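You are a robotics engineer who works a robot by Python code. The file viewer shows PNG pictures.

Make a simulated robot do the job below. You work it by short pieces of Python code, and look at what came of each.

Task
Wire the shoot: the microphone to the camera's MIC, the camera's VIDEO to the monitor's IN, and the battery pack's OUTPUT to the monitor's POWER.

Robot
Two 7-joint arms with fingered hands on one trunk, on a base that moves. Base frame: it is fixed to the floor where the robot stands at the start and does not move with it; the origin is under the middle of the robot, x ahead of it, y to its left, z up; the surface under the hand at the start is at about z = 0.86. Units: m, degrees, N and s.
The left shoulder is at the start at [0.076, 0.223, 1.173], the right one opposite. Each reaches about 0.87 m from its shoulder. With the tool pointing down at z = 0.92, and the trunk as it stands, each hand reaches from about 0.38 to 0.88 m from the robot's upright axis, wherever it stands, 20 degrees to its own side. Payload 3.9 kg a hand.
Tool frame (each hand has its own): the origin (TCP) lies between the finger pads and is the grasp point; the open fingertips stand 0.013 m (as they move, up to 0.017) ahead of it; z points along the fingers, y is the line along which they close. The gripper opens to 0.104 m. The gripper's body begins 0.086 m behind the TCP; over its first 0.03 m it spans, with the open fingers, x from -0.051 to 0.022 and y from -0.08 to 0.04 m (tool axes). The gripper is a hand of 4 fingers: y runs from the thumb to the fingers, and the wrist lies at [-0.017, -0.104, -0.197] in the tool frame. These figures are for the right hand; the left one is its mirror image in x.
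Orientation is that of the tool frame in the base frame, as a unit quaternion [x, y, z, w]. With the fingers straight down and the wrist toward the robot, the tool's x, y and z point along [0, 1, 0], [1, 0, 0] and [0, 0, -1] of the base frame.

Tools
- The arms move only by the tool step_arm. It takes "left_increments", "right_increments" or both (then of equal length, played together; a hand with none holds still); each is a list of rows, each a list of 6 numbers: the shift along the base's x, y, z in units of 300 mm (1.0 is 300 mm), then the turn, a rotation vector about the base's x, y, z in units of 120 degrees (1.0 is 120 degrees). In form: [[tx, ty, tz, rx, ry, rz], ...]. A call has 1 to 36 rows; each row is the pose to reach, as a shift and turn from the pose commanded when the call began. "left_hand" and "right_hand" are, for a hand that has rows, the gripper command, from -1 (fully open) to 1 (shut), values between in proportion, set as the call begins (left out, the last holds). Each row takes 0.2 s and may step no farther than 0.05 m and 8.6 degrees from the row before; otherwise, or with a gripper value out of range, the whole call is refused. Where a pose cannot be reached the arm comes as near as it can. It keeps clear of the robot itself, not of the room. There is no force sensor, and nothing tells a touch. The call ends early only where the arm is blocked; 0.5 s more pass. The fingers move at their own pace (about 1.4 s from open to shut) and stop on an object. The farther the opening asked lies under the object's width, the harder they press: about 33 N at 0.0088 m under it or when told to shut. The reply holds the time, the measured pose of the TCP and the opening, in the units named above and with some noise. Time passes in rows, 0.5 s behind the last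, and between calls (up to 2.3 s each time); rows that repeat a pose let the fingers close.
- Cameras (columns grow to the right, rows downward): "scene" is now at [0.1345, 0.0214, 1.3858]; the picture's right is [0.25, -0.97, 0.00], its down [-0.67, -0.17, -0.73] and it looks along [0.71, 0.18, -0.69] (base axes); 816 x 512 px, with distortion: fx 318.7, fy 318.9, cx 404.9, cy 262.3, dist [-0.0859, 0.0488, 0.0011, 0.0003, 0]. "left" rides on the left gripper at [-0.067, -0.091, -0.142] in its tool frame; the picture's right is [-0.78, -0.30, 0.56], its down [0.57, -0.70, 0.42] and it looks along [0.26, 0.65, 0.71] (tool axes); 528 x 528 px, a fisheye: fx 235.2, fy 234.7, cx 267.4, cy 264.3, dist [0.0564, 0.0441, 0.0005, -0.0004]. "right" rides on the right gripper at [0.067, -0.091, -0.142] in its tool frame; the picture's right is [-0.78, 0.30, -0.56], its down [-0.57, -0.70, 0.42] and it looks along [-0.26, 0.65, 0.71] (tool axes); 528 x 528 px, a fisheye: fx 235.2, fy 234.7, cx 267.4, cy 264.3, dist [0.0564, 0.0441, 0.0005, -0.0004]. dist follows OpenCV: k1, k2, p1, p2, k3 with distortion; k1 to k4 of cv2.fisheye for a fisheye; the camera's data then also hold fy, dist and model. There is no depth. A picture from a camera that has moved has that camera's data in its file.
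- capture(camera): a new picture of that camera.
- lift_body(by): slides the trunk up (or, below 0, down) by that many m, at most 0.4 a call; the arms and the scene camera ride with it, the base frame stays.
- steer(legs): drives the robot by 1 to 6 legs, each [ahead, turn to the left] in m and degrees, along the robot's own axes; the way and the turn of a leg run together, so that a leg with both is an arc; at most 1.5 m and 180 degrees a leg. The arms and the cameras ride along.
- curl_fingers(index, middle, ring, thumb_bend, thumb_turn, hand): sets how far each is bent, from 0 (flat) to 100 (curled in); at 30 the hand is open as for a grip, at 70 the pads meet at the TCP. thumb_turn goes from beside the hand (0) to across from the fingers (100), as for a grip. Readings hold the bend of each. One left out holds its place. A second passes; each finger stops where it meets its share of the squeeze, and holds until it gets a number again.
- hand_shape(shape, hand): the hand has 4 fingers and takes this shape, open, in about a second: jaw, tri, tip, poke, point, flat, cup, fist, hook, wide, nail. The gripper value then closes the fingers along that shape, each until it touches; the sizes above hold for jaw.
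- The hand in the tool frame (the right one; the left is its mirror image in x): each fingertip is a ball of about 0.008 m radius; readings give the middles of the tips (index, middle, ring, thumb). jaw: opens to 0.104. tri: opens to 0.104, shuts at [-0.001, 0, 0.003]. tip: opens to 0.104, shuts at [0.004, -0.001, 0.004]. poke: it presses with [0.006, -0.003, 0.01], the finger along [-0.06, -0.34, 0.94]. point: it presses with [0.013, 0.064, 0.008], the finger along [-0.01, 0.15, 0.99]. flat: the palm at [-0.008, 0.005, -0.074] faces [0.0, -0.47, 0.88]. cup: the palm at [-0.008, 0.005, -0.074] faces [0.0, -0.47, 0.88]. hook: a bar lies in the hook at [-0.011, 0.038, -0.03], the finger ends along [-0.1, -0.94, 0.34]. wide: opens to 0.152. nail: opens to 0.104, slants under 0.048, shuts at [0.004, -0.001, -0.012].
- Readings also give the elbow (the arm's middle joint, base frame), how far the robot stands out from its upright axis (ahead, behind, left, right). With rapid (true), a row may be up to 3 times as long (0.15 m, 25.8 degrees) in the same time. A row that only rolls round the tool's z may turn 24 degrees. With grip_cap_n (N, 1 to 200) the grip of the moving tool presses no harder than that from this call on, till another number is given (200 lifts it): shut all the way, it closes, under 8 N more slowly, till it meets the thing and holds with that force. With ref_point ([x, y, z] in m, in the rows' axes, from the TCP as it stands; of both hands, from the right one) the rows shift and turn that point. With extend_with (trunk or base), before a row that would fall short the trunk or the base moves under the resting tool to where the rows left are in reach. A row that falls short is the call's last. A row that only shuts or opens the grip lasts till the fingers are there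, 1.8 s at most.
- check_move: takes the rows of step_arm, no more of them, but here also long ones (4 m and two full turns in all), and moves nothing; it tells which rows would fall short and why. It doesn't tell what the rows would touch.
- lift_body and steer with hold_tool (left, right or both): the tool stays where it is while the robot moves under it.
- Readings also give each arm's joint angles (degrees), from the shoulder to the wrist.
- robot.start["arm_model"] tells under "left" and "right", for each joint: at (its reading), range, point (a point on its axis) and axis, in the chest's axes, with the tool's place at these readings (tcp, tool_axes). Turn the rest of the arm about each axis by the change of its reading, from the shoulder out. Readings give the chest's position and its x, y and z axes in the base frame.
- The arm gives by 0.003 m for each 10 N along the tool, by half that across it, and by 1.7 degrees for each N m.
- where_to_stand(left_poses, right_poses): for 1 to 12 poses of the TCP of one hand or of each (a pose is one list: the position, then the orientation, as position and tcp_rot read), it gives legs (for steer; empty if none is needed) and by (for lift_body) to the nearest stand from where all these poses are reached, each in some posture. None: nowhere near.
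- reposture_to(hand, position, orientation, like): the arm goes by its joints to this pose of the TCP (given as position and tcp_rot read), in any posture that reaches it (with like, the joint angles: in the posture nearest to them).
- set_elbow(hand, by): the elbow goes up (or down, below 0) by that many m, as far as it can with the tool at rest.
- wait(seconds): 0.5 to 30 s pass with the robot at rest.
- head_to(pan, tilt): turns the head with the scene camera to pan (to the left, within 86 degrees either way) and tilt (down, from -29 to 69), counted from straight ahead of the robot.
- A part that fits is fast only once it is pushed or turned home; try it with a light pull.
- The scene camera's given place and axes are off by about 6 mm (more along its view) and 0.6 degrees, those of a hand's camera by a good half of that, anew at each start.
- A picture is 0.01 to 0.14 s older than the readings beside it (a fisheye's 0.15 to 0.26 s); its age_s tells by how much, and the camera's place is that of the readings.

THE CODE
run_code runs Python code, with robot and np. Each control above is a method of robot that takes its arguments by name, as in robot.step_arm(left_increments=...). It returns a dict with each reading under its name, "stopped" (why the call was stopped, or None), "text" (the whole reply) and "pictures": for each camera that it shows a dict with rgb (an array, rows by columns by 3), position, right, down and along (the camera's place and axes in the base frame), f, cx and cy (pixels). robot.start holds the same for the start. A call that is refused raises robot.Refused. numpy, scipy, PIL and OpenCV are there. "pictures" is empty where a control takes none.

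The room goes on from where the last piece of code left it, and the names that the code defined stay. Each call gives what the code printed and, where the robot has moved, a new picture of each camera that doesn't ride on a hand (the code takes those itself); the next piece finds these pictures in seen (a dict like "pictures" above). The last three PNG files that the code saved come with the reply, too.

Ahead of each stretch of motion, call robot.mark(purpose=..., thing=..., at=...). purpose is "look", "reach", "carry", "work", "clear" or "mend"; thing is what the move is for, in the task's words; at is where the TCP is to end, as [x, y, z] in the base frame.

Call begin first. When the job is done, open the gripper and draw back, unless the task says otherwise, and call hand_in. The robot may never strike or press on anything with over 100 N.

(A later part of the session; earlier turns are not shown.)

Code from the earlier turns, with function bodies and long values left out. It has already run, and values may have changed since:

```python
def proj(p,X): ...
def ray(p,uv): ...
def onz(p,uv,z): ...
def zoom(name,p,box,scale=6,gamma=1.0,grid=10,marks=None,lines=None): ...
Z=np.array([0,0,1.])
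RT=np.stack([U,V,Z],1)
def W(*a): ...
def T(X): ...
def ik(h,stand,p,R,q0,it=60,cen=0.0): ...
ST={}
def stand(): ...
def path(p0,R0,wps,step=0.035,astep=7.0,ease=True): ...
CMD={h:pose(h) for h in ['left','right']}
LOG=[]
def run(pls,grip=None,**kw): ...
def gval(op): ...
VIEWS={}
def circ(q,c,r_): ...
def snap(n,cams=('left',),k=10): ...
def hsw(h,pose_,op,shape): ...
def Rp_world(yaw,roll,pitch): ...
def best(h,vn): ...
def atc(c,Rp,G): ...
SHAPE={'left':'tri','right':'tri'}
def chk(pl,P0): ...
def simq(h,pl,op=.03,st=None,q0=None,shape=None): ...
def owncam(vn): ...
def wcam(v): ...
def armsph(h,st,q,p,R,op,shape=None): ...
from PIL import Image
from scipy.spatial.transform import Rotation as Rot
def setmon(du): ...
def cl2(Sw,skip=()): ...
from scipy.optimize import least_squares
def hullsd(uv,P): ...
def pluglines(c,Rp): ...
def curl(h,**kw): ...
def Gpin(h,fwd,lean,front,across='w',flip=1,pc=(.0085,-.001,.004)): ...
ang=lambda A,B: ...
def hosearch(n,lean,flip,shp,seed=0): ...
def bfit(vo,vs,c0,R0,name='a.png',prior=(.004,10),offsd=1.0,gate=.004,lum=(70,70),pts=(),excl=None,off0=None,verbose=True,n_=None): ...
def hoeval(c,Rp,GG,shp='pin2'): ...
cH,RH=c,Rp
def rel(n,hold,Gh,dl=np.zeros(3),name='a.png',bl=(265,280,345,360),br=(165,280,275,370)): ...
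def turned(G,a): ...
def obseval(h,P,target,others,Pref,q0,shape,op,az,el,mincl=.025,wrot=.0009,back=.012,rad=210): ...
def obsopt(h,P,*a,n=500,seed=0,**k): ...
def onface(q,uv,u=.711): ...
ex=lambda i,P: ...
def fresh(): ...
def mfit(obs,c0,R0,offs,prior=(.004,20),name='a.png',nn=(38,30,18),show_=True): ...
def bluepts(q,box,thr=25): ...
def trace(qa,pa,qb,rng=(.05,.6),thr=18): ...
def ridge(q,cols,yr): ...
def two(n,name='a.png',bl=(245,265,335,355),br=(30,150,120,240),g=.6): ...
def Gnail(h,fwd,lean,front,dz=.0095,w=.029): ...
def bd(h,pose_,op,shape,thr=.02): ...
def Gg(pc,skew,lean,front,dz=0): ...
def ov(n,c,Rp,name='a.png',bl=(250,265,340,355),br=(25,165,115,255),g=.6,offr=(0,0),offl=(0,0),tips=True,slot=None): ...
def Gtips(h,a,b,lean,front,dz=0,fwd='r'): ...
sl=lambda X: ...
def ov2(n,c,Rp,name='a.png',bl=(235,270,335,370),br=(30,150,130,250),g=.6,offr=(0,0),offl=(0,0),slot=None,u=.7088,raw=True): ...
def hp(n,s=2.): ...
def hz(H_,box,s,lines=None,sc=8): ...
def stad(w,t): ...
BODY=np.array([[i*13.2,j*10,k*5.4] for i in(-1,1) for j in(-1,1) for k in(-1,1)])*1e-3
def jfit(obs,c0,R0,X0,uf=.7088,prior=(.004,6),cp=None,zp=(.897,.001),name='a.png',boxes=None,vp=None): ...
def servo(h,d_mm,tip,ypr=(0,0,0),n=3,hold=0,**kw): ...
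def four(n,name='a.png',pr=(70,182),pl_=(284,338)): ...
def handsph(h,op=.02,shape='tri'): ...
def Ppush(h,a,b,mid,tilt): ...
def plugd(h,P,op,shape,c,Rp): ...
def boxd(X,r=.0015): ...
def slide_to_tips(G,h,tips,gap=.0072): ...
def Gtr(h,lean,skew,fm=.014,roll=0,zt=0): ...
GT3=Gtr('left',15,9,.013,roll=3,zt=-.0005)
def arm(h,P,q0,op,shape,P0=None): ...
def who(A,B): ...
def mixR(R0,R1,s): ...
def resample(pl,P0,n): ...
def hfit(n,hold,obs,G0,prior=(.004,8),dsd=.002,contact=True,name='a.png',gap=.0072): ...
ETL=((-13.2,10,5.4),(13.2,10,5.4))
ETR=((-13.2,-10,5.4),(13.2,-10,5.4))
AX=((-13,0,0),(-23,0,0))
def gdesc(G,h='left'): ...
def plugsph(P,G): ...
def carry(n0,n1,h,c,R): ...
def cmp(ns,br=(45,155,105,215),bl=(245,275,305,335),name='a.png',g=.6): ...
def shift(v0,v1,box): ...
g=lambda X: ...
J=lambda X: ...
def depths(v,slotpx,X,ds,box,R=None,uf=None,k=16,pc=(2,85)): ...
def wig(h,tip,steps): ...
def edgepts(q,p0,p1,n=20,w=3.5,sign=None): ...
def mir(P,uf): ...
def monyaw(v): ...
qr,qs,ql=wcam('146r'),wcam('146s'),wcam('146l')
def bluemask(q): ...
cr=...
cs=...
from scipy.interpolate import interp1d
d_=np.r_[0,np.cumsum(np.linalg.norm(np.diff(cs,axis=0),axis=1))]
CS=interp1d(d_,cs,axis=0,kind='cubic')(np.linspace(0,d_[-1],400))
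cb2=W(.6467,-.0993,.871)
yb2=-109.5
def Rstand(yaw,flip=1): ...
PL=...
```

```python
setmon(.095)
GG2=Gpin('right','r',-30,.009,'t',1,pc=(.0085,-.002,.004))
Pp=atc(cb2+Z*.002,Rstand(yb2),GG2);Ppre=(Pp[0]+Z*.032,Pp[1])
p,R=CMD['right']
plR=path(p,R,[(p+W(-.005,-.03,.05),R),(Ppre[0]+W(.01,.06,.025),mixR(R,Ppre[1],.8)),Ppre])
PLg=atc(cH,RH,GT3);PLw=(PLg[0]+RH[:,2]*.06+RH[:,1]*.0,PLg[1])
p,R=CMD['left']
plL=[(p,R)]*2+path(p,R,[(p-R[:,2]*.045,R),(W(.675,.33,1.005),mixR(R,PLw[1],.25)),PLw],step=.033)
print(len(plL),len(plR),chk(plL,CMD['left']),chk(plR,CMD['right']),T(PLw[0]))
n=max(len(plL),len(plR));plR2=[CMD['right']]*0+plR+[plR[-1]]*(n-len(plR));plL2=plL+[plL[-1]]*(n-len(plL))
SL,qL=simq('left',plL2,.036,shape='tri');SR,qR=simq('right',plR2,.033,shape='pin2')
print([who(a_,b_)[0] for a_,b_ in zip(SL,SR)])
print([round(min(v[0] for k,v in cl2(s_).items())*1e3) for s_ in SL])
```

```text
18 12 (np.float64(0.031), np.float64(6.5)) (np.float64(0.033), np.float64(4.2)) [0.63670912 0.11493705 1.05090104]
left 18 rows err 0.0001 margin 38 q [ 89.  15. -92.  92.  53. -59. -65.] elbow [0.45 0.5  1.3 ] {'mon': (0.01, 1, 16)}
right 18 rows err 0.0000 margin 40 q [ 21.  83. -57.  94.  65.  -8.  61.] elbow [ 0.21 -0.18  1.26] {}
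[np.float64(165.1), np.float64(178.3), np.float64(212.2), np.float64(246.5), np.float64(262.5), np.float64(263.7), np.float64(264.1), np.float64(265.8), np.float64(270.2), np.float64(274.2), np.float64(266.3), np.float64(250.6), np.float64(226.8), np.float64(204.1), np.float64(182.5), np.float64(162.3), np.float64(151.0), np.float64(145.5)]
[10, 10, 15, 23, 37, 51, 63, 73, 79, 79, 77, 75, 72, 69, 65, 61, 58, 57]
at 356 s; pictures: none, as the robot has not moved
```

```python
plL=[CMD['left']]+plL
robot.mark(purpose='reach',thing="blue video lead's free plug (left hand lets go of the seated one)",at=[float(x) for x in Ppre[0]])
run({'left':plL,'right':resample(plR,CMD['right'],15)},{'left':gval(.036)})
SHAPE['left']='tri'
snap('147',('left','right','scene'),k=8)
q=wcam('147r');u_,v_=proj(q,cb2)[0].astype(int)
Image.fromarray(np.hstack([VIEWS['147l']['rgb'],VIEWS['147r']['rgb']]).astype(np.uint8)).save('b.png')
Image.fromarray(zoom(None,q,(u_-45,v_-45,u_+45,v_+45),10,.8,grid=5,lines=[proj(q,l) for l in pluglines(cb2,Rstand(yb2))])).save('a.png')
```

```text
left t 359.7 uvz [0.6382 0.1141 1.0485] err mm [ 1.5 -0.9 -2.4] rot err [-0.22 -0.03  0.1 ] open 0.0373 q [88.0, 14.4, -92.5, 90.8, 51.8, -58.7, -65.4] elbow [0.45 0.49 1.3 ] chest z 1.3087
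right t 359.7 uvz [ 0.6455 -0.1147  0.9034] err mm [ 1.5 -2.  -0.8] rot err [-0.3  -0.23  0.13] open 0.0335 q [20.5, 80.9, -55.5, 92.2, 66.4, -9.0, 57.9] elbow [ 0.21 -0.18  1.26] chest z 1.3087
["left joints allow a turn about the tool's z of: [60.0, -100.0]", "right joints allow a turn about the tool's z of: [140.0, 0.0]"]
at 360 s; pictures: scene, b.png, a.png
```

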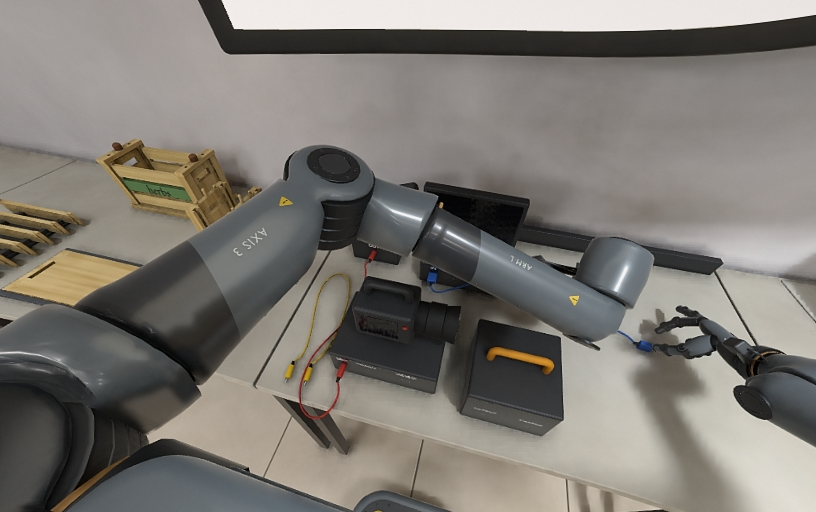

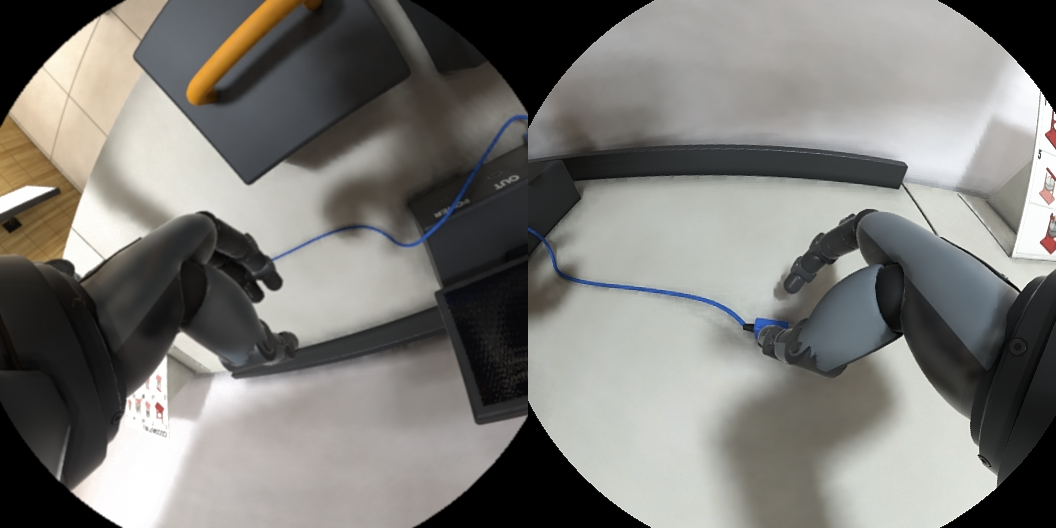

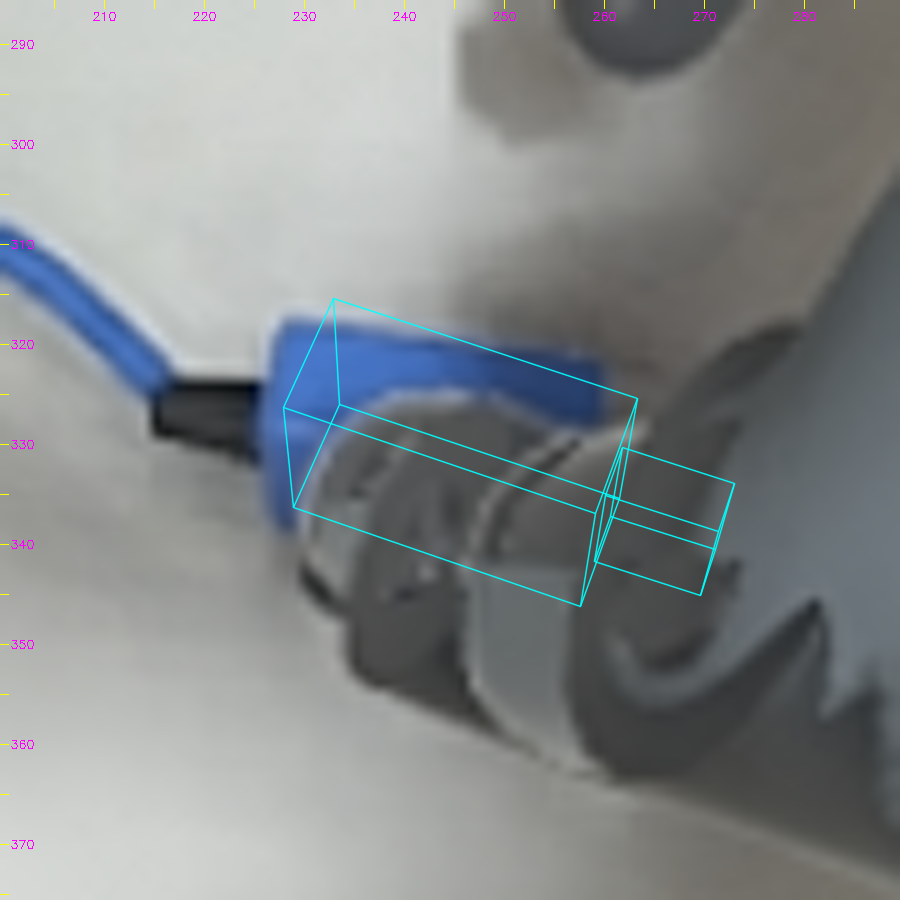

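```python
q=wcam('147r')
Image.fromarray(np.hstack([zoom(None,VIEWS['147s'],(615,320,675,370),14,.8,grid=5)])).save('b.png')
hp=[(232,317.7),(245,319.2),(257,321),(226.3,323),(225.3,331),(226.3,336),(260,325)]
def fs(x):
    cc=W(x[0],x[1],.871);R_=Rstand(x[2])
    return np.r_[hullsd(proj(q,cc+BODY@R_.T),np.array(hp,float))/.5,(proj(q,cc-R_[:,0]*.0232)[0]-(215,326.3))/.7]
o=least_squares(fs,[.6467,-.0993,-100],x_scale=[1e-3,1e-3,1],loss='soft_l1');print(o.x,o.fun.round(1))
cb2=W(o.x[0],o.x[1],.871);yb2=o.x[2]
Image.fromarray(zoom(None,q,(200,290,290,380),10,.8,grid=5,lines=[proj(q,l) for l in pluglines(cb2,Rstand(yb2))],marks=hp)).save('a.png')
qs=wcam('147s');Image.fromarray(zoom(None,qs,(615,320,675,370),14,.8,grid=5,lines=[proj(qs,l) for l in pluglines(cb2,Rstand(yb2))])).save('c.png')
```

```text
[ 6.47417902e-01 -9.68872654e-02 -9.74369694e+01] [-0.2  0.3 -0.   0.3  0.5 -0.2  1.7  0.7  0.1]
at 360 s; pictures: b.png, a.png, c.png
```

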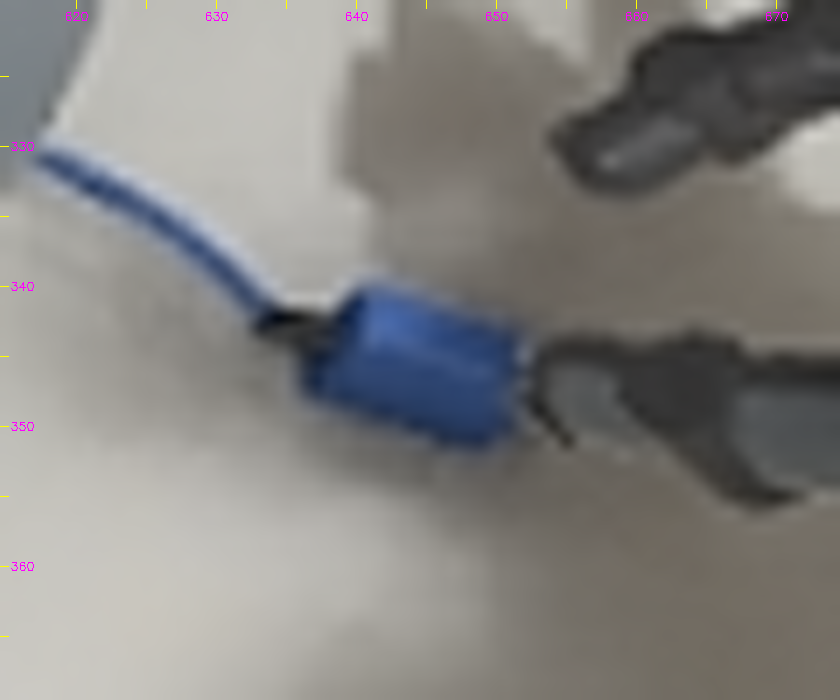

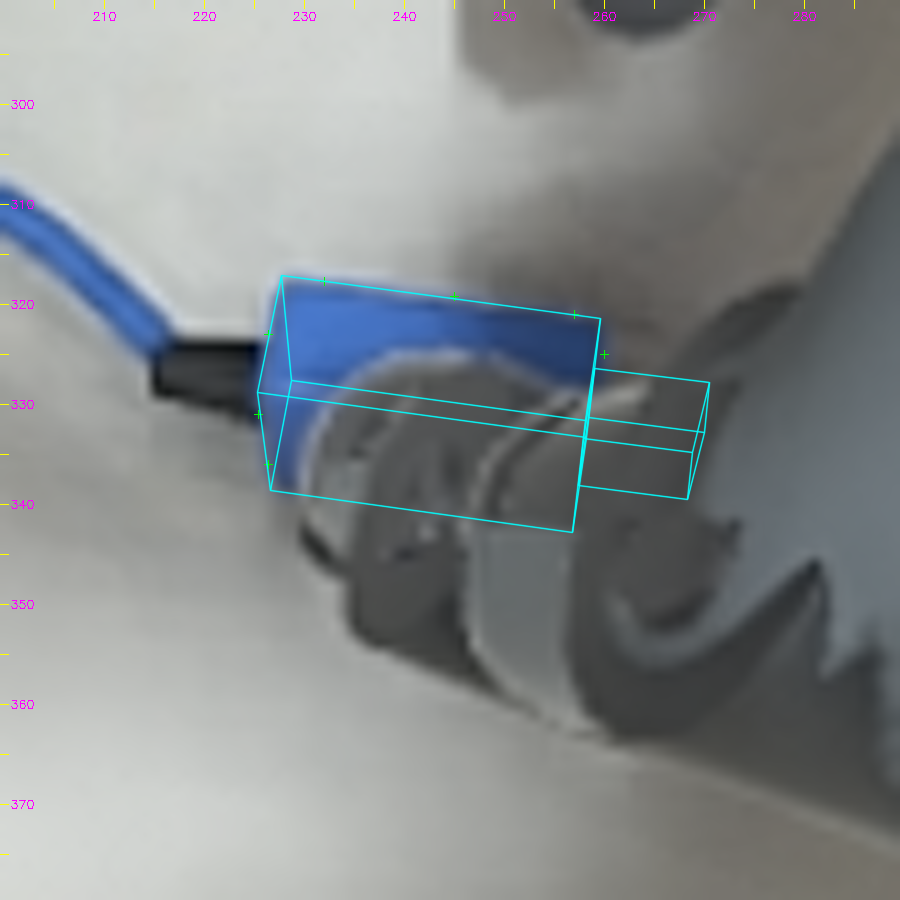

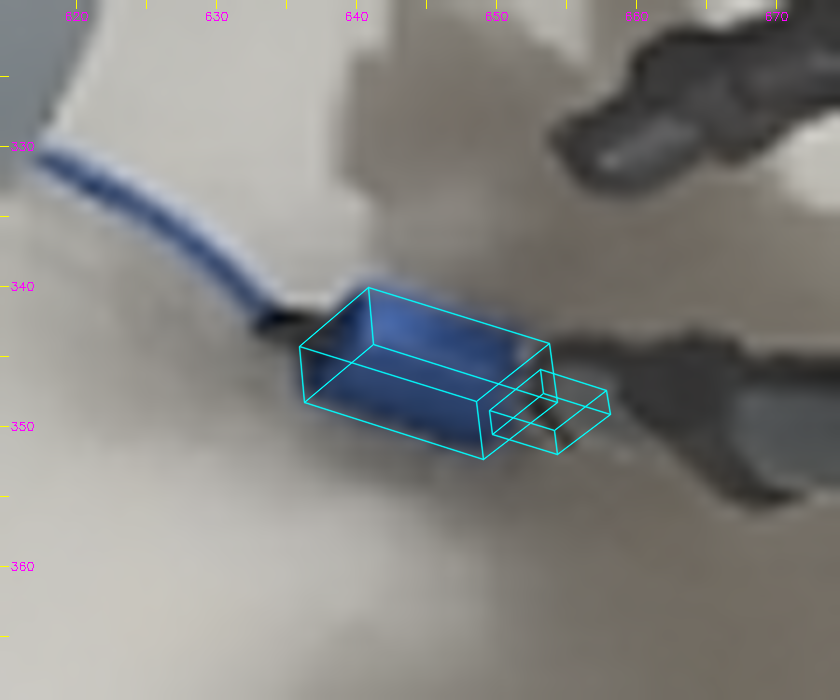

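```python
for i,r in enumerate(LOG):
    if 'right_position' in r and r.get('right_shape')=='fingers':
        p=np.array(r['right_position']);R_=Rot.from_quat(r['right_tcp_rot']).as_matrix();tp_=np.array(r['right_fingertips'])
        if p[2]<.89 or (i>len(LOG)-32 and i<len(LOG)-8): print(i,r['time_s'],T(p).round(4),'tilt',np.degrees(np.arccos(-R_[2,2])).round(),r['right_bend'],tp_[[0,3]].tolist(),'tip z',(p+tp_[[0,3]]@R_.T)[:,2].round(4))
```

```text
80 246.1 [ 0.7087 -0.1249  0.8896] tilt 16.0 [56.0, 0.0, 100.0, 60.0, 94.0] [[0.0097, 0.0265, 0.0037], [0.0101, -0.0291, 0.004]] tip z [0.8834 0.883 ]
81 247.6 [ 0.7267 -0.1291  0.8865] tilt 16.0 [56.0, 0.0, 100.0, 60.0, 94.0] [[0.0097, 0.0265, 0.0037], [0.01, -0.0312, 0.0046]] tip z [0.8803 0.8794]
83 251.2 [ 0.6865 -0.1344  0.8698] tilt 25.0 [56.0, 0.0, 100.0, 60.0, 94.0] [[0.0097, 0.0265, 0.0037], [0.0098, -0.0303, 0.0034]] tip z [0.8706 0.8708]
97 302.1 [0.707  0.1904 0.899 ] tilt 16.0 [56.0, 0.0, 100.0, 60.0, 94.0] [[0.0092, 0.0259, 0.0037], [0.0102, -0.0281, 0.0044]] tip z [0.8967 0.8988]
98 305.1 [0.707  0.1904 0.8991] tilt 16.0 [56.0, 0.0, 100.0, 60.0, 94.0] [[0.0092, 0.0259, 0.0037], [0.0102, -0.0281, 0.0044]] tip z [0.8968 0.8989]
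99 306.8 [0.7071 0.1903 0.8989] tilt 16.0 [56.0, 0.0, 100.0, 60.0, 94.0] [[0.0092, 0.0259, 0.0037], [0.0102, -0.0281, 0.0044]] tip z [0.8965 0.8988]
100 307.6 [0.7071 0.1903 0.899 ] tilt 16.0 [56.0, 0.0, 100.0, 60.0, 94.0] [[0.0092, 0.0259, 0.0037], [0.0102, -0.0281, 0.0044]] tip z [0.8967 0.8988]
101 308.4 [0.7069 0.1904 0.8992] tilt 16.0 [56.0, 0.0, 100.0, 60.0, 94.0] [[0.0092, 0.0259, 0.0037], [0.0102, -0.0281, 0.0044]] tip z [0.8969 0.899 ]
102 309.1 [0.7065 0.1903 0.8995] tilt 16.0 [56.0, 0.0, 100.0, 60.0, 94.0] [[0.0092, 0.0259, 0.0037], [0.0102, -0.0281, 0.0044]] tip z [0.8972 0.8993]
103 309.8 [0.7062 0.1902 0.8984] tilt 16.0 [56.0, 0.0, 100.0, 60.0, 94.0] [[0.0092, 0.0259, 0.0037], [0.0102, -0.0281, 0.0044]] tip z [0.8961 0.8982]
104 310.5 [0.7067 0.1914 0.8977] tilt 16.0 [56.0, 0.0, 100.0, 60.0, 94.0] [[0.0092, 0.0259, 0.0037], [0.0102, -0.0281, 0.0044]] tip z [0.8954 0.8975]
105 311.9 [0.7067 0.1911 0.8977] tilt 16.0 [56.0, 0.0, 100.0, 60.0, 94.0] [[0.0092, 0.0259, 0.0037], [0.0102, -0.0281, 0.0044]] tip z [0.8954 0.8975]
106 314.0 [0.707  0.1912 0.8975] tilt 16.0 [56.0, 0.0, 100.0, 60.0, 94.0] [[0.0092, 0.0259, 0.0037], [0.0102, -0.0281, 0.0044]] tip z [0.8952 0.8973]
107 319.5 [0.7067 0.1913 0.8977] tilt 16.0 [56.0, 0.0, 100.0, 60.0, 94.0] [[0.0092, 0.0259, 0.0037], [0.0102, -0.0281, 0.0044]] tip z [0.8954 0.8975]
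108 322.3 [0.7069 0.1911 0.8978] tilt 16.0 [56.0, 0.0, 100.0, 60.0, 94.0] [[0.0092, 0.0259, 0.0037], [0.0102, -0.0281, 0.0044]] tip z [0.8955 0.8976]
109 326.4 [0.7142 0.0932 1.0521] tilt 32.0 [56.0, 0.0, 100.0, 60.0, 94.0] [[0.0092, 0.0259, 0.0037], [0.0102, -0.0281, 0.0044]] tip z [1.0395 1.064 ]
110 327.7 [0.6992 0.0987 1.0261] tilt 32.0 [56.0, 0.0, 100.0, 60.0, 94.0] [[0.0092, 0.0259, 0.0037], [0.0102, -0.0281, 0.0044]] tip z [1.0135 1.038 ]
111 331.1 [0.6988 0.1017 1.0267] tilt 32.0 [62.0, 0.0, 100.0, 50.0, 95.0] [[0.008, 0.0178, 0.0044], [0.0088, -0.0194, 0.0035]] tip z [1.0169 1.035 ]
112 334.7 [0.6989 0.1021 1.0266] tilt 32.0 [66.0, 0.0, 100.0, 48.0, 96.0] [[0.0083, 0.0121, 0.0045], [0.0088, -0.0144, 0.0024]] tip z [1.0194 1.0335]
113 335.8 [0.6988 0.1018 1.0265] tilt 32.0 [66.0, 0.0, 100.0, 48.0, 96.0] [[0.0083, 0.0121, 0.0045], [0.0088, -0.0144, 0.0024]] tip z [1.0193 1.0334]
114 337.5 [0.6987 0.1017 1.0266] tilt 32.0 [66.0, 0.0, 100.0, 48.0, 96.0] [[0.0083, 0.0121, 0.0045], [0.0088, -0.0144, 0.0024]] tip z [1.0194 1.0335]
115 338.0 [0.6988 0.1018 1.0266] tilt 32.0 [66.0, 0.0, 100.0, 48.0, 96.0] [[0.0083, 0.0121, 0.0045], [0.0088, -0.0144, 0.0024]] tip z [1.0194 1.0335]
116 339.7 [0.6991 0.1018 1.0272] tilt 32.0 [66.0, 0.0, 100.0, 48.0, 96.0] [[0.0083, 0.0121, 0.0045], [0.0088, -0.0144, 0.0024]] tip z [1.02   1.0341]
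117 340.4 [0.699  0.1017 1.027 ] tilt 32.0 [66.0, 0.0, 100.0, 48.0, 96.0] [[0.008, 0.0111, 0.0054], [0.0088, -0.0144, 0.0024]] tip z [1.0195 1.0339]
118 345.5 [0.7073 0.1908 0.899 ] tilt 16.0 [56.0, 0.0, 100.0, 59.0, 94.0] [[0.0092, 0.0258, 0.0037], [0.009, -0.0222, 0.0028]] tip z [0.8969 0.8996]
119 346.2 [0.7073 0.191  0.8989] tilt 16.0 [56.0, 0.0, 100.0, 59.0, 94.0] [[0.0092, 0.0258, 0.0037], [0.009, -0.0222, 0.0028]] tip z [0.8967 0.8995]
at 360 s; pictures: none, as the robot has not moved
```

```python
Pp=atc(cb2+Z*.002,Rstand(yb2),GG2)
p,R=CMD['right']
mid=(Pp[0]+Z*.016,mixR(R,Pp[1],.8))
pl=path(p,R,[mid,Pp],step=.012,astep=5)
print(len(pl),chk(pl,CMD['right']));simq('right',pl,.033,shape='pin2')
robot.mark(purpose='reach',thing="blue video lead's free plug",at=[float(x) for x in Pp[0]])
run({'right':pl},grip_cap_n=14)
snap('148',('right',),k=6)
q=wcam('148r');u_,v_=proj(q,cb2)[0].astype(int);p1,R1=best('right','148r')
print('plug in tool',((cb2-p1)@R1*1e3).round(1),'wanted',(GG2['c']*1e3).round(1))
Image.fromarray(zoom(None,q,(u_-45,v_-45,u_+45,v_+45),10,.8,grid=5,lines=[proj(q,l) for l in pluglines(cb2,Rstand(yb2))]+[circ(q,p1+R1@np.array(ST['right_fingertips'][i]),.008) for i in(0,3)])).save('a.png')
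```

```text
6 (np.float64(0.009), np.float64(3.7))
right 6 rows err 0.0001 margin 48 q [ 24.  72. -48.  78. 116. -23.  -4.] elbow [ 0.24 -0.17  1.22] {'table': (0.004, 5, 5)}
right t 361.2 uvz [ 0.6479 -0.1103  0.8721] err mm [ 0.3  0.3 -0.1] rot err [ 0.06 -0.04 -0.14] open 0.0335 q [24.1, 72.7, -48.6, 78.0, 116.8, -23.0, -4.5] elbow [ 0.24 -0.17  1.23] chest z 1.3076
["right joints allow a turn about the tool's z of: [0.0, -40.0]"]
plug in tool [10.7 -2.6  7.8] wanted [12.1 -2.   6.1]
at 361 s; pictures: scene, a.png
```

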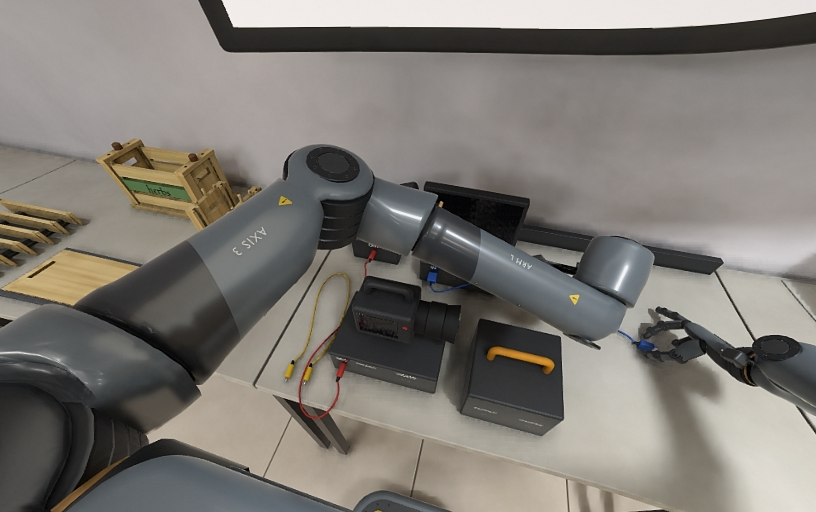

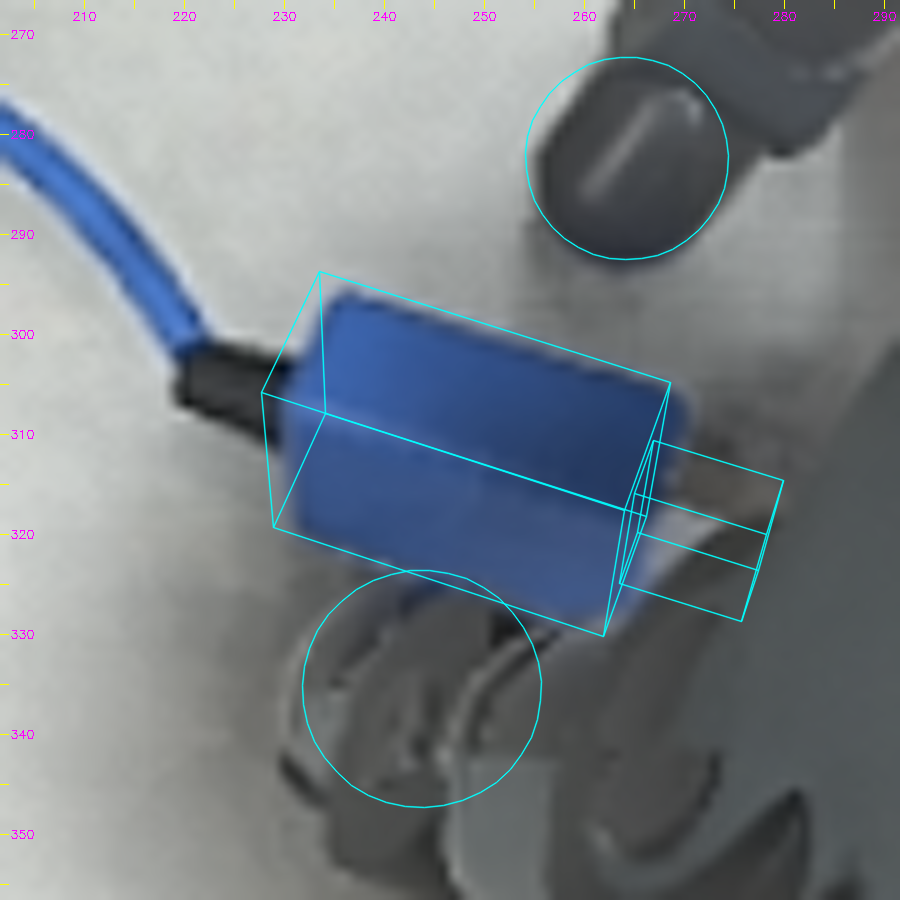

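```python
curl('right',index=71,thumb_bend=67,thumb_turn=93)
snap('149',('right',),k=6)
q=wcam('149r');p1,R1=best('right','149r')
Image.fromarray(zoom(None,q,(u_-45,v_-45,u_+45,v_+45),10,.8,grid=5,lines=[proj(q,l) for l in pluglines(cb2,Rstand(yb2))]+[circ(q,p1+R1@np.array(ST['right_fingertips'][i]),.008) for i in(0,3)])).save('a.png')
```

```text
t 362.5 fingers [64.0, 0.0, 100.0, 48.0, 95.0] [[0.0083, 0.0138, 0.0046], [-0.0111, 0.1065, -0.0195], [-0.0307, -0.0091, -0.0606], [0.0089, -0.0133, 0.0035]] 0.0126 []
at 362 s; pictures: scene, a.png
```

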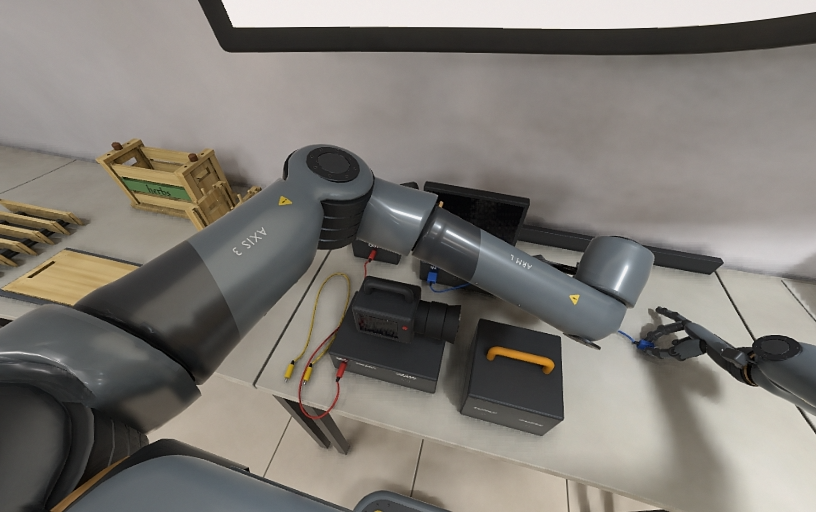

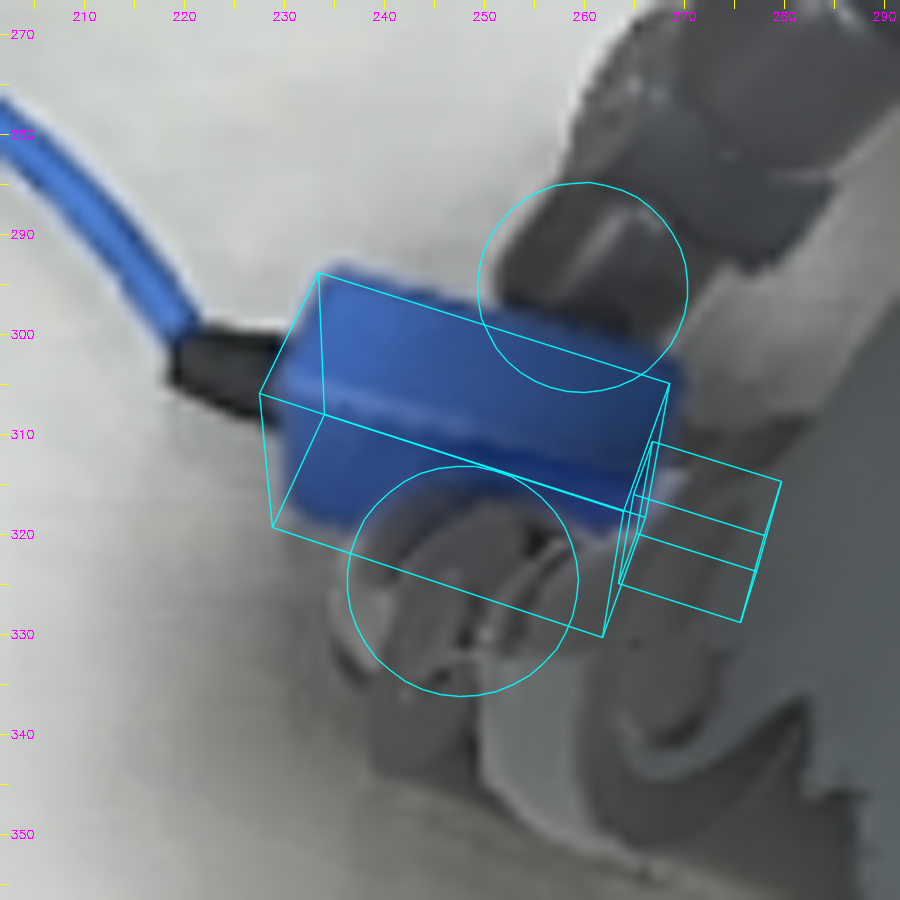

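```python
GR=dict(GG2);GR['c']=np.array([.0093,.0002,.0070])
PR=atc(cH,RH,GR);p,R=CMD['right']
pl=path(p,R,[(p+W(0,.008,.03),R),(W(.69,.02,.975),mixR(R,PR[1],.6)),PR],step=.028,astep=6)
SR,qR=simq('right',pl,.011,shape='pin2');SLs=armsph('left',stand(),ST['left_joint angles'],*CMD['left'],.036,'tri')
print([who(SLs,b_)[0] for b_ in SR],chk(pl,CMD['right']))
qq=np.array(ST['right_joint angles'])
for P_ in pl: qq,e,_=ik('right',stand(),*P_,qq);print(qq.round())
```

```text
right 13 rows err 0.0001 margin 44 q [ 69.  58. -71.  85.  87. -71.  37.] elbow [ 0.38 -0.08  1.3 ] {'table': (0.017, 0, 0)}
[np.float64(163.0), np.float64(151.6), np.float64(132.4), np.float64(114.0), np.float64(94.9), np.float64(79.7), np.float64(69.9), np.float64(60.4), np.float64(52.3), np.float64(40.5), np.float64(33.3), np.float64(25.6), np.float64(21.5)] (np.float64(0.025), np.float64(4.7))
[ 25.  75. -50.  81. 116. -22.  -2.]
[ 28.  79. -54.  86. 113. -21.   6.]
[ 35.  81. -60.  90. 104. -23.  16.]
[ 40.  81. -64.  92.  97. -27.  23.]
[ 44.  79. -66.  92.  92. -32.  28.]
[ 48.  76. -67.  92.  89. -37.  32.]
[ 52.  74. -68.  92.  87. -43.  34.]
[ 55.  71. -68.  91.  86. -49.  35.]
[ 59.  68. -69.  90.  86. -55.  36.]
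[ 63.  65. -70.  88.  86. -60.  36.]
[ 66.  61. -71.  87.  86. -66.  36.]
[ 68.  59. -71.  85.  87. -69.  37.]
[ 69.  58. -71.  85.  87. -71.  37.]
at 362 s; pictures: none, as the robot has not moved
```

```python
robot.mark(purpose='carry',thing="blue video lead's free plug, to the left hand",at=[float(x) for x in PR[0]])
run({'right':pl})
snap('150',('left','right'),k=10)
print(ST['right_fingertips'],ST['left_fingertips'])
def boxes(n,hold,G,w=40):
    Pz={h:best(h,n+h[0]) for h in('left','right')};out={}
    for h in Pz:
        u_,v_=proj(owncam(n+h[0]),((Pz[hold][0]+Pz[hold][1]@G['c'])-Pz[h][0])@Pz[h][1])[0].astype(int);out[h]=(u_-w,v_-w,u_+w+1,v_+w+1)
    return out['left'],out['right']
bl,br=boxes('150','right',GR);rel('150','right',GR,bl=bl,br=br);two('150','b.png',bl,br)
Image.fromarray(np.hstack([VIEWS['150l']['rgb'],VIEWS['150r']['rgb']]).astype(np.uint8)).save('c.png');print(ETL,ETR,AX)
```

```text
right t 365.6 uvz [0.6971 0.1048 1.0295] err mm [-0.9  0.4 -0.4] rot err [-0.04 -0.05  0.12] open 0.0098 q [69.2, 57.9, -71.6, 84.6, 86.9, -70.0, 36.4] elbow [ 0.38 -0.08  1.3 ] chest z 1.3111
["right joints allow a turn about the tool's z of: [80.0, -60.0]"]
[[0.0082, 0.0106, 0.0037], [-0.0111, 0.1065, -0.0195], [-0.0307, -0.0091, -0.0606], [0.0089, -0.015, 0.0035]] [[-0.0091, 0.026, 0.0042], [0.0116, 0.026, 0.0038], [0.0294, -0.0075, -0.0535], [-0.0001, -0.0268, 0.0027]]
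((-13.2, 10, 5.4), (13.2, 10, 5.4)) ((-13.2, -10, 5.4), (13.2, -10, 5.4)) ((-13, 0, 0), (-23, 0, 0))
at 366 s; pictures: scene, a.png, b.png, c.png
```

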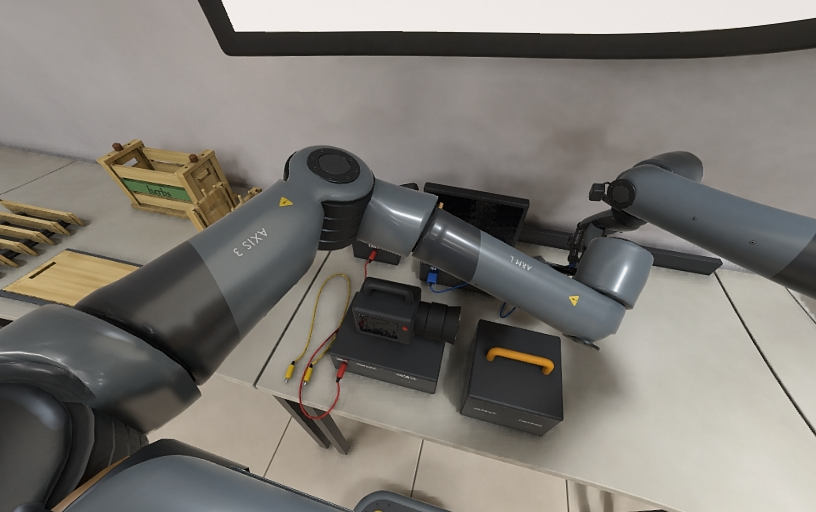

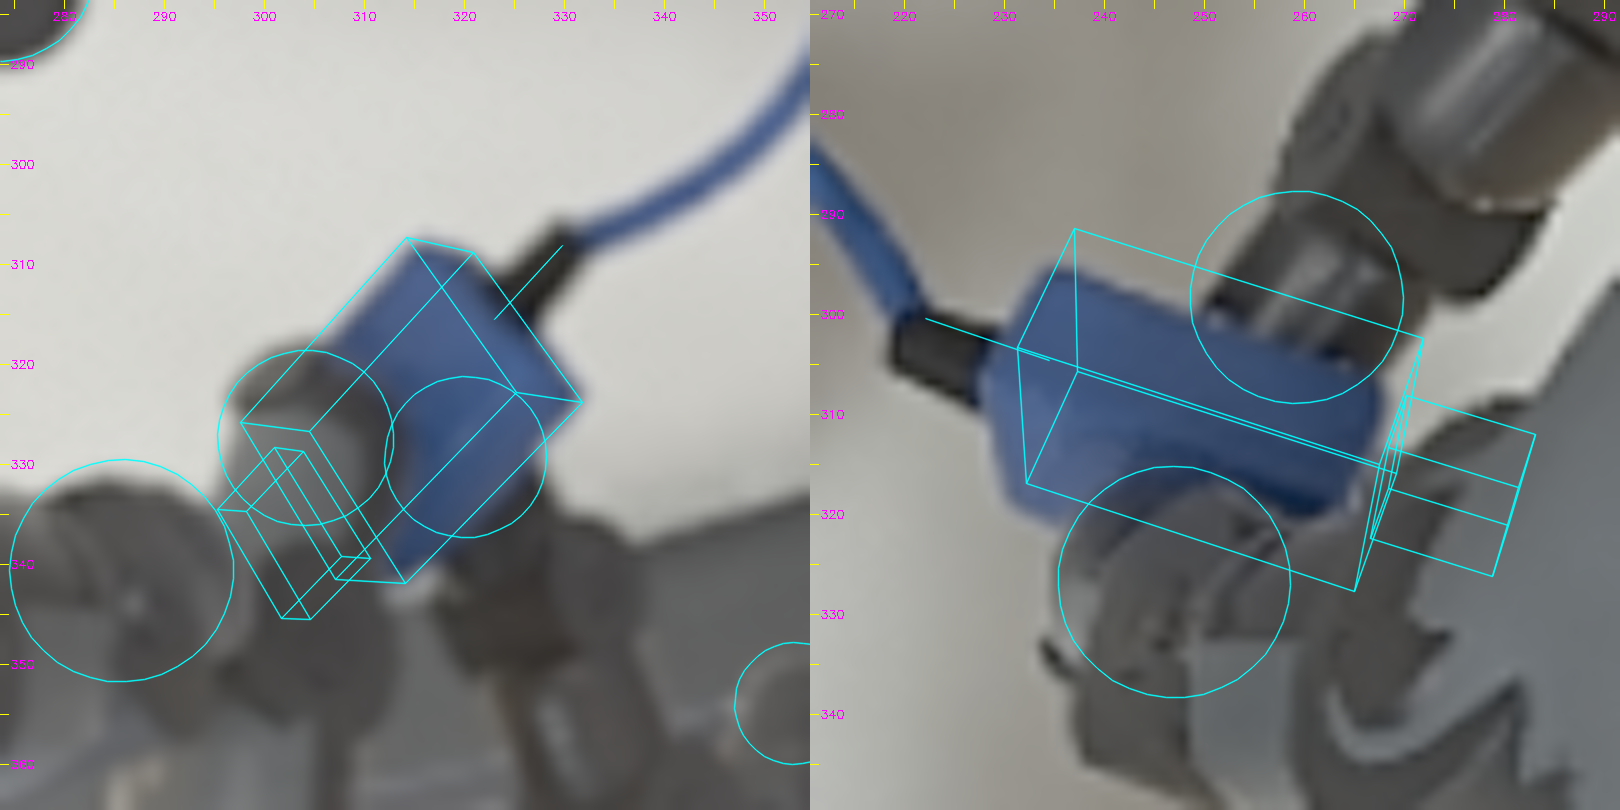

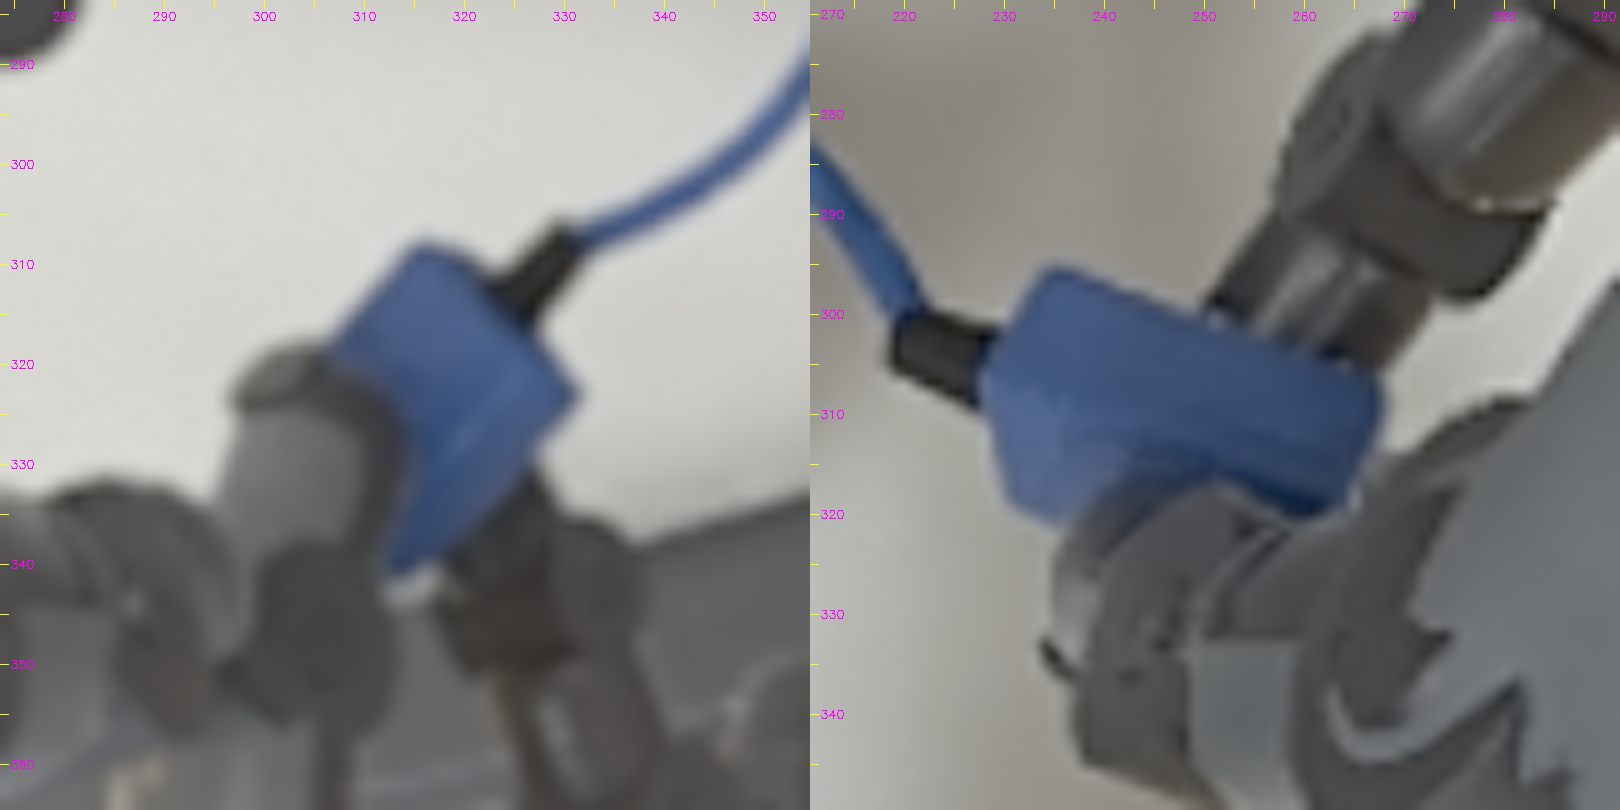

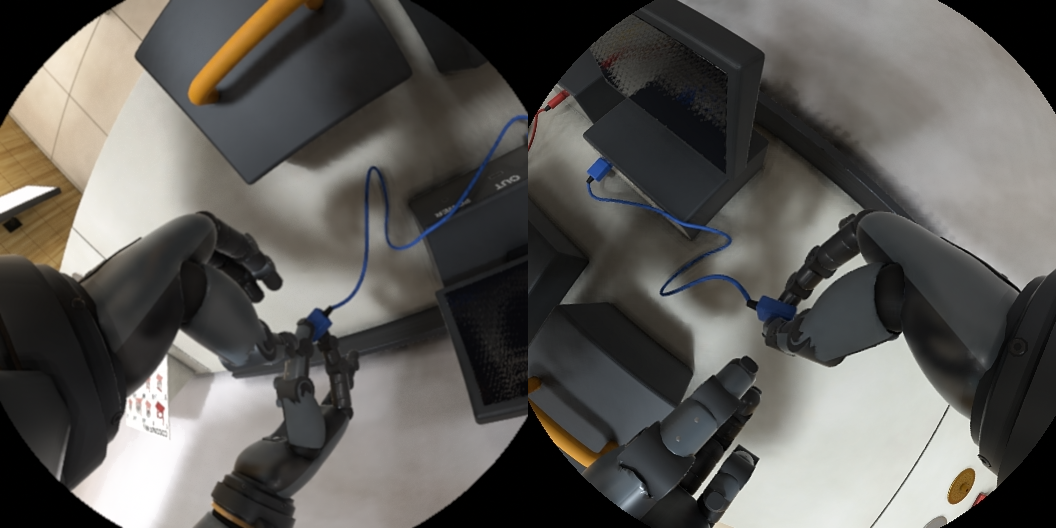

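```python
ob={'left':[('h',BODY,[(307.5,316.5),(313,309.8),(320,308.7),(329,318.5),(331,324.5),(327,329.3),(315,340.3)],.4),('p',(-23.2,0,0),(331,307.3),.7),('l',AX,[(324.5,314)],.6),('t',('right',3),(304.5,327.3),1.)],
'right':[('h',BODY,[(239,295.8),(250,299.3),(265,304.8),(231,299),(228.5,312),(230.3,317.5),(233.5,320.8),(267.5,311)],.4),('p',(-23.2,0,0),(218.8,302.5),.7),('l',AX,[(227,305.5)],.6)]}
G150,dl150,Q=hfit('150','right',ob,GR)
cw=Q['right'][0]+Q['right'][1]@G150['c'];Rw=Q['right'][1]@G150['Rp'];print(T(cw),Rot.from_matrix(RT.T@Rw).as_euler('ZYX',degrees=True))
```

```text
c [10.2 -2.3  8.3] moved [-1.4 -0.6  2.6] turned [ 2.6 -1.8  1.5] other hand [-3.2  0.1  0.4] sd [0.3 0.4 0.7 1.5 1.4 2.  1.1 1.1 1.3] 
res [ 0.9 -0.3 -1.9 -1.  -0.8  0.2 -0.7  0.4 -2.2 -0.6  0.2 -0.2  1.5  1.6
  0.1  0.5 -0.8  0.3 -0.  -1.9  1.6 -0.5  1.   0.1 -0.4]
right tips [[3.7, 2.3, -13.1], [29.3, 7.7, -110.2], [4.1, 4.0, 12.4]]
left tips [[-18.6, -22.2, 57.6], [1.1, -25.3, 63.0], [-1.2, 28.5, 57.9]]
[0.69102    0.11508047 1.02483337] [-72.6844551  -21.92066104  63.66519793]
at 366 s; pictures: a.png
```

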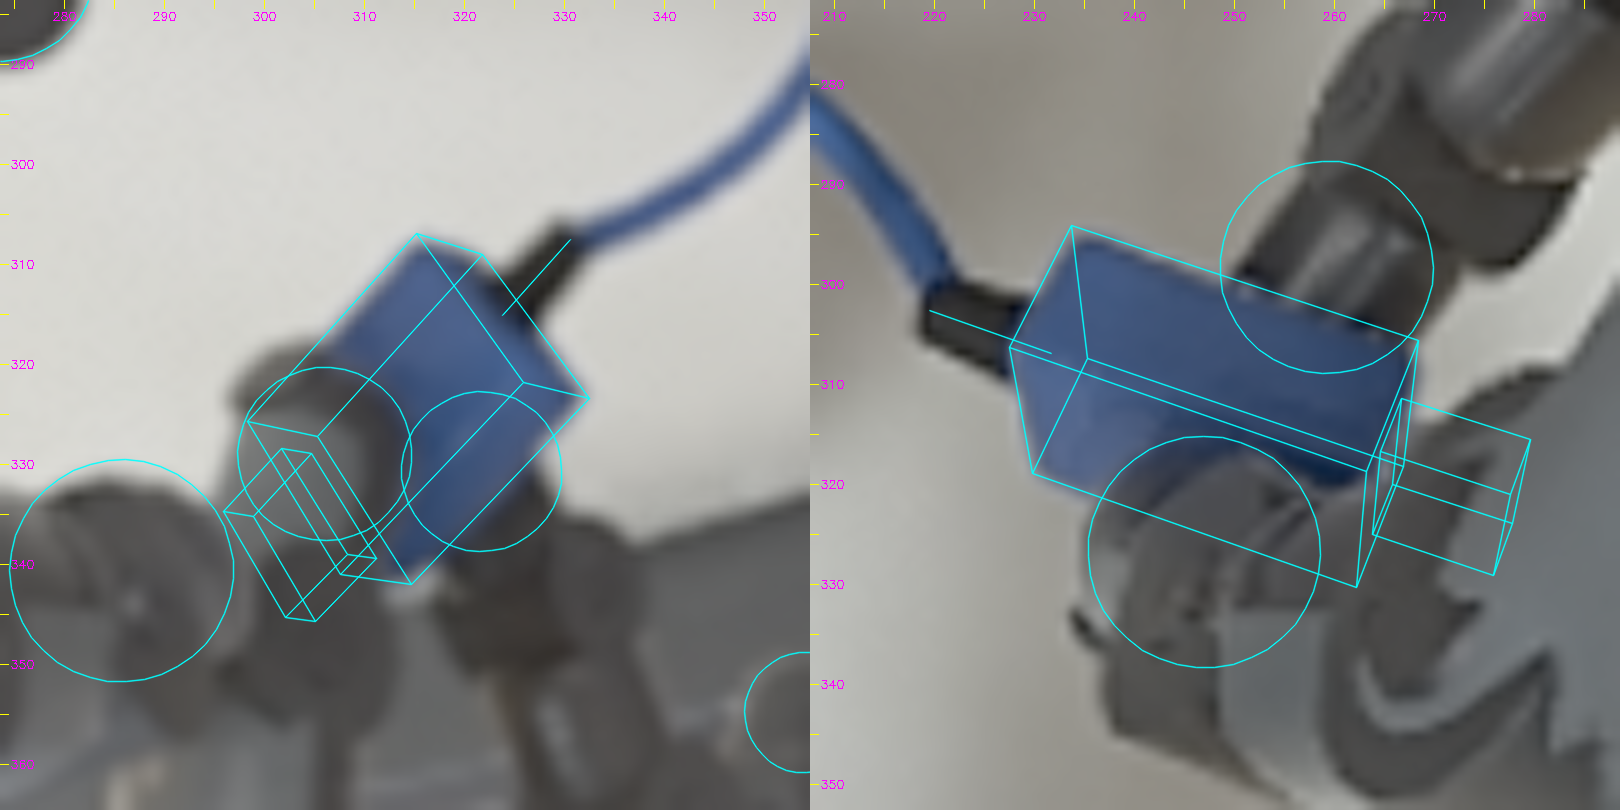

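```python
Pt=atc(cw,Rw,GT3)
print(who(hsw('left',Pt,.036,'tri'),hsw('right',Q['right'],.011,'pin2')),who(hsw('left',Pt,.02,'tri'),hsw('right',Q['right'],.011,'pin2')))
offp=Q['left'][0]-CMD['left'][0];offR=Q['left'][1]@CMD['left'][1].T;print(T(offp)*1e3,np.degrees(Rot.from_matrix(offR).magnitude()))
Pc=(Pt[0]-offp,Pt[1])
p,R=CMD['left'];pl=path(p,R,[(Pc[0]+Rw[:,2]*.028,Pc[1]),Pc],step=.014,astep=4)
print([who(hsw('left',(x[0]+offp,x[1]),.036,'tri'),hsw('right',Q['right'],.011,'pin2'))[0] for x in pl])
robot.mark(purpose='reach',thing="blue video lead's free plug, taken over by the left hand",at=[float(x) for x in Pc[0]])
run({'left':pl})
snap('151',('left','right'),k=10)
bl,br=boxes('151','right',G150);rel('151','right',G150,dl150,bl=bl,br=br);two('151','b.png',bl,br)
```

```text
(np.float64(7.1), 6, 6) (np.float64(2.9), 5, 5)
[-2.99236591  0.09849225 -0.81262415] 0.21648401737440573
[np.float64(19.2), np.float64(11.4), np.float64(5.5), np.float64(3.0), np.float64(5.1), np.float64(7.0), np.float64(7.1)]
left t 367.4 uvz [0.6896 0.1225 1.0214] err mm [ 0.2 -0.  -2.4] rot err [ 0.04  0.1  -0.14] open 0.0373 q [84.9, 12.2, -95.5, 80.5, 48.0, -51.3, -68.7] elbow [0.45 0.49 1.29] chest z 1.3111
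["left joints allow a turn about the tool's z of: [50.0, -80.0]"]
at 367 s; pictures: scene, a.png, b.png
```

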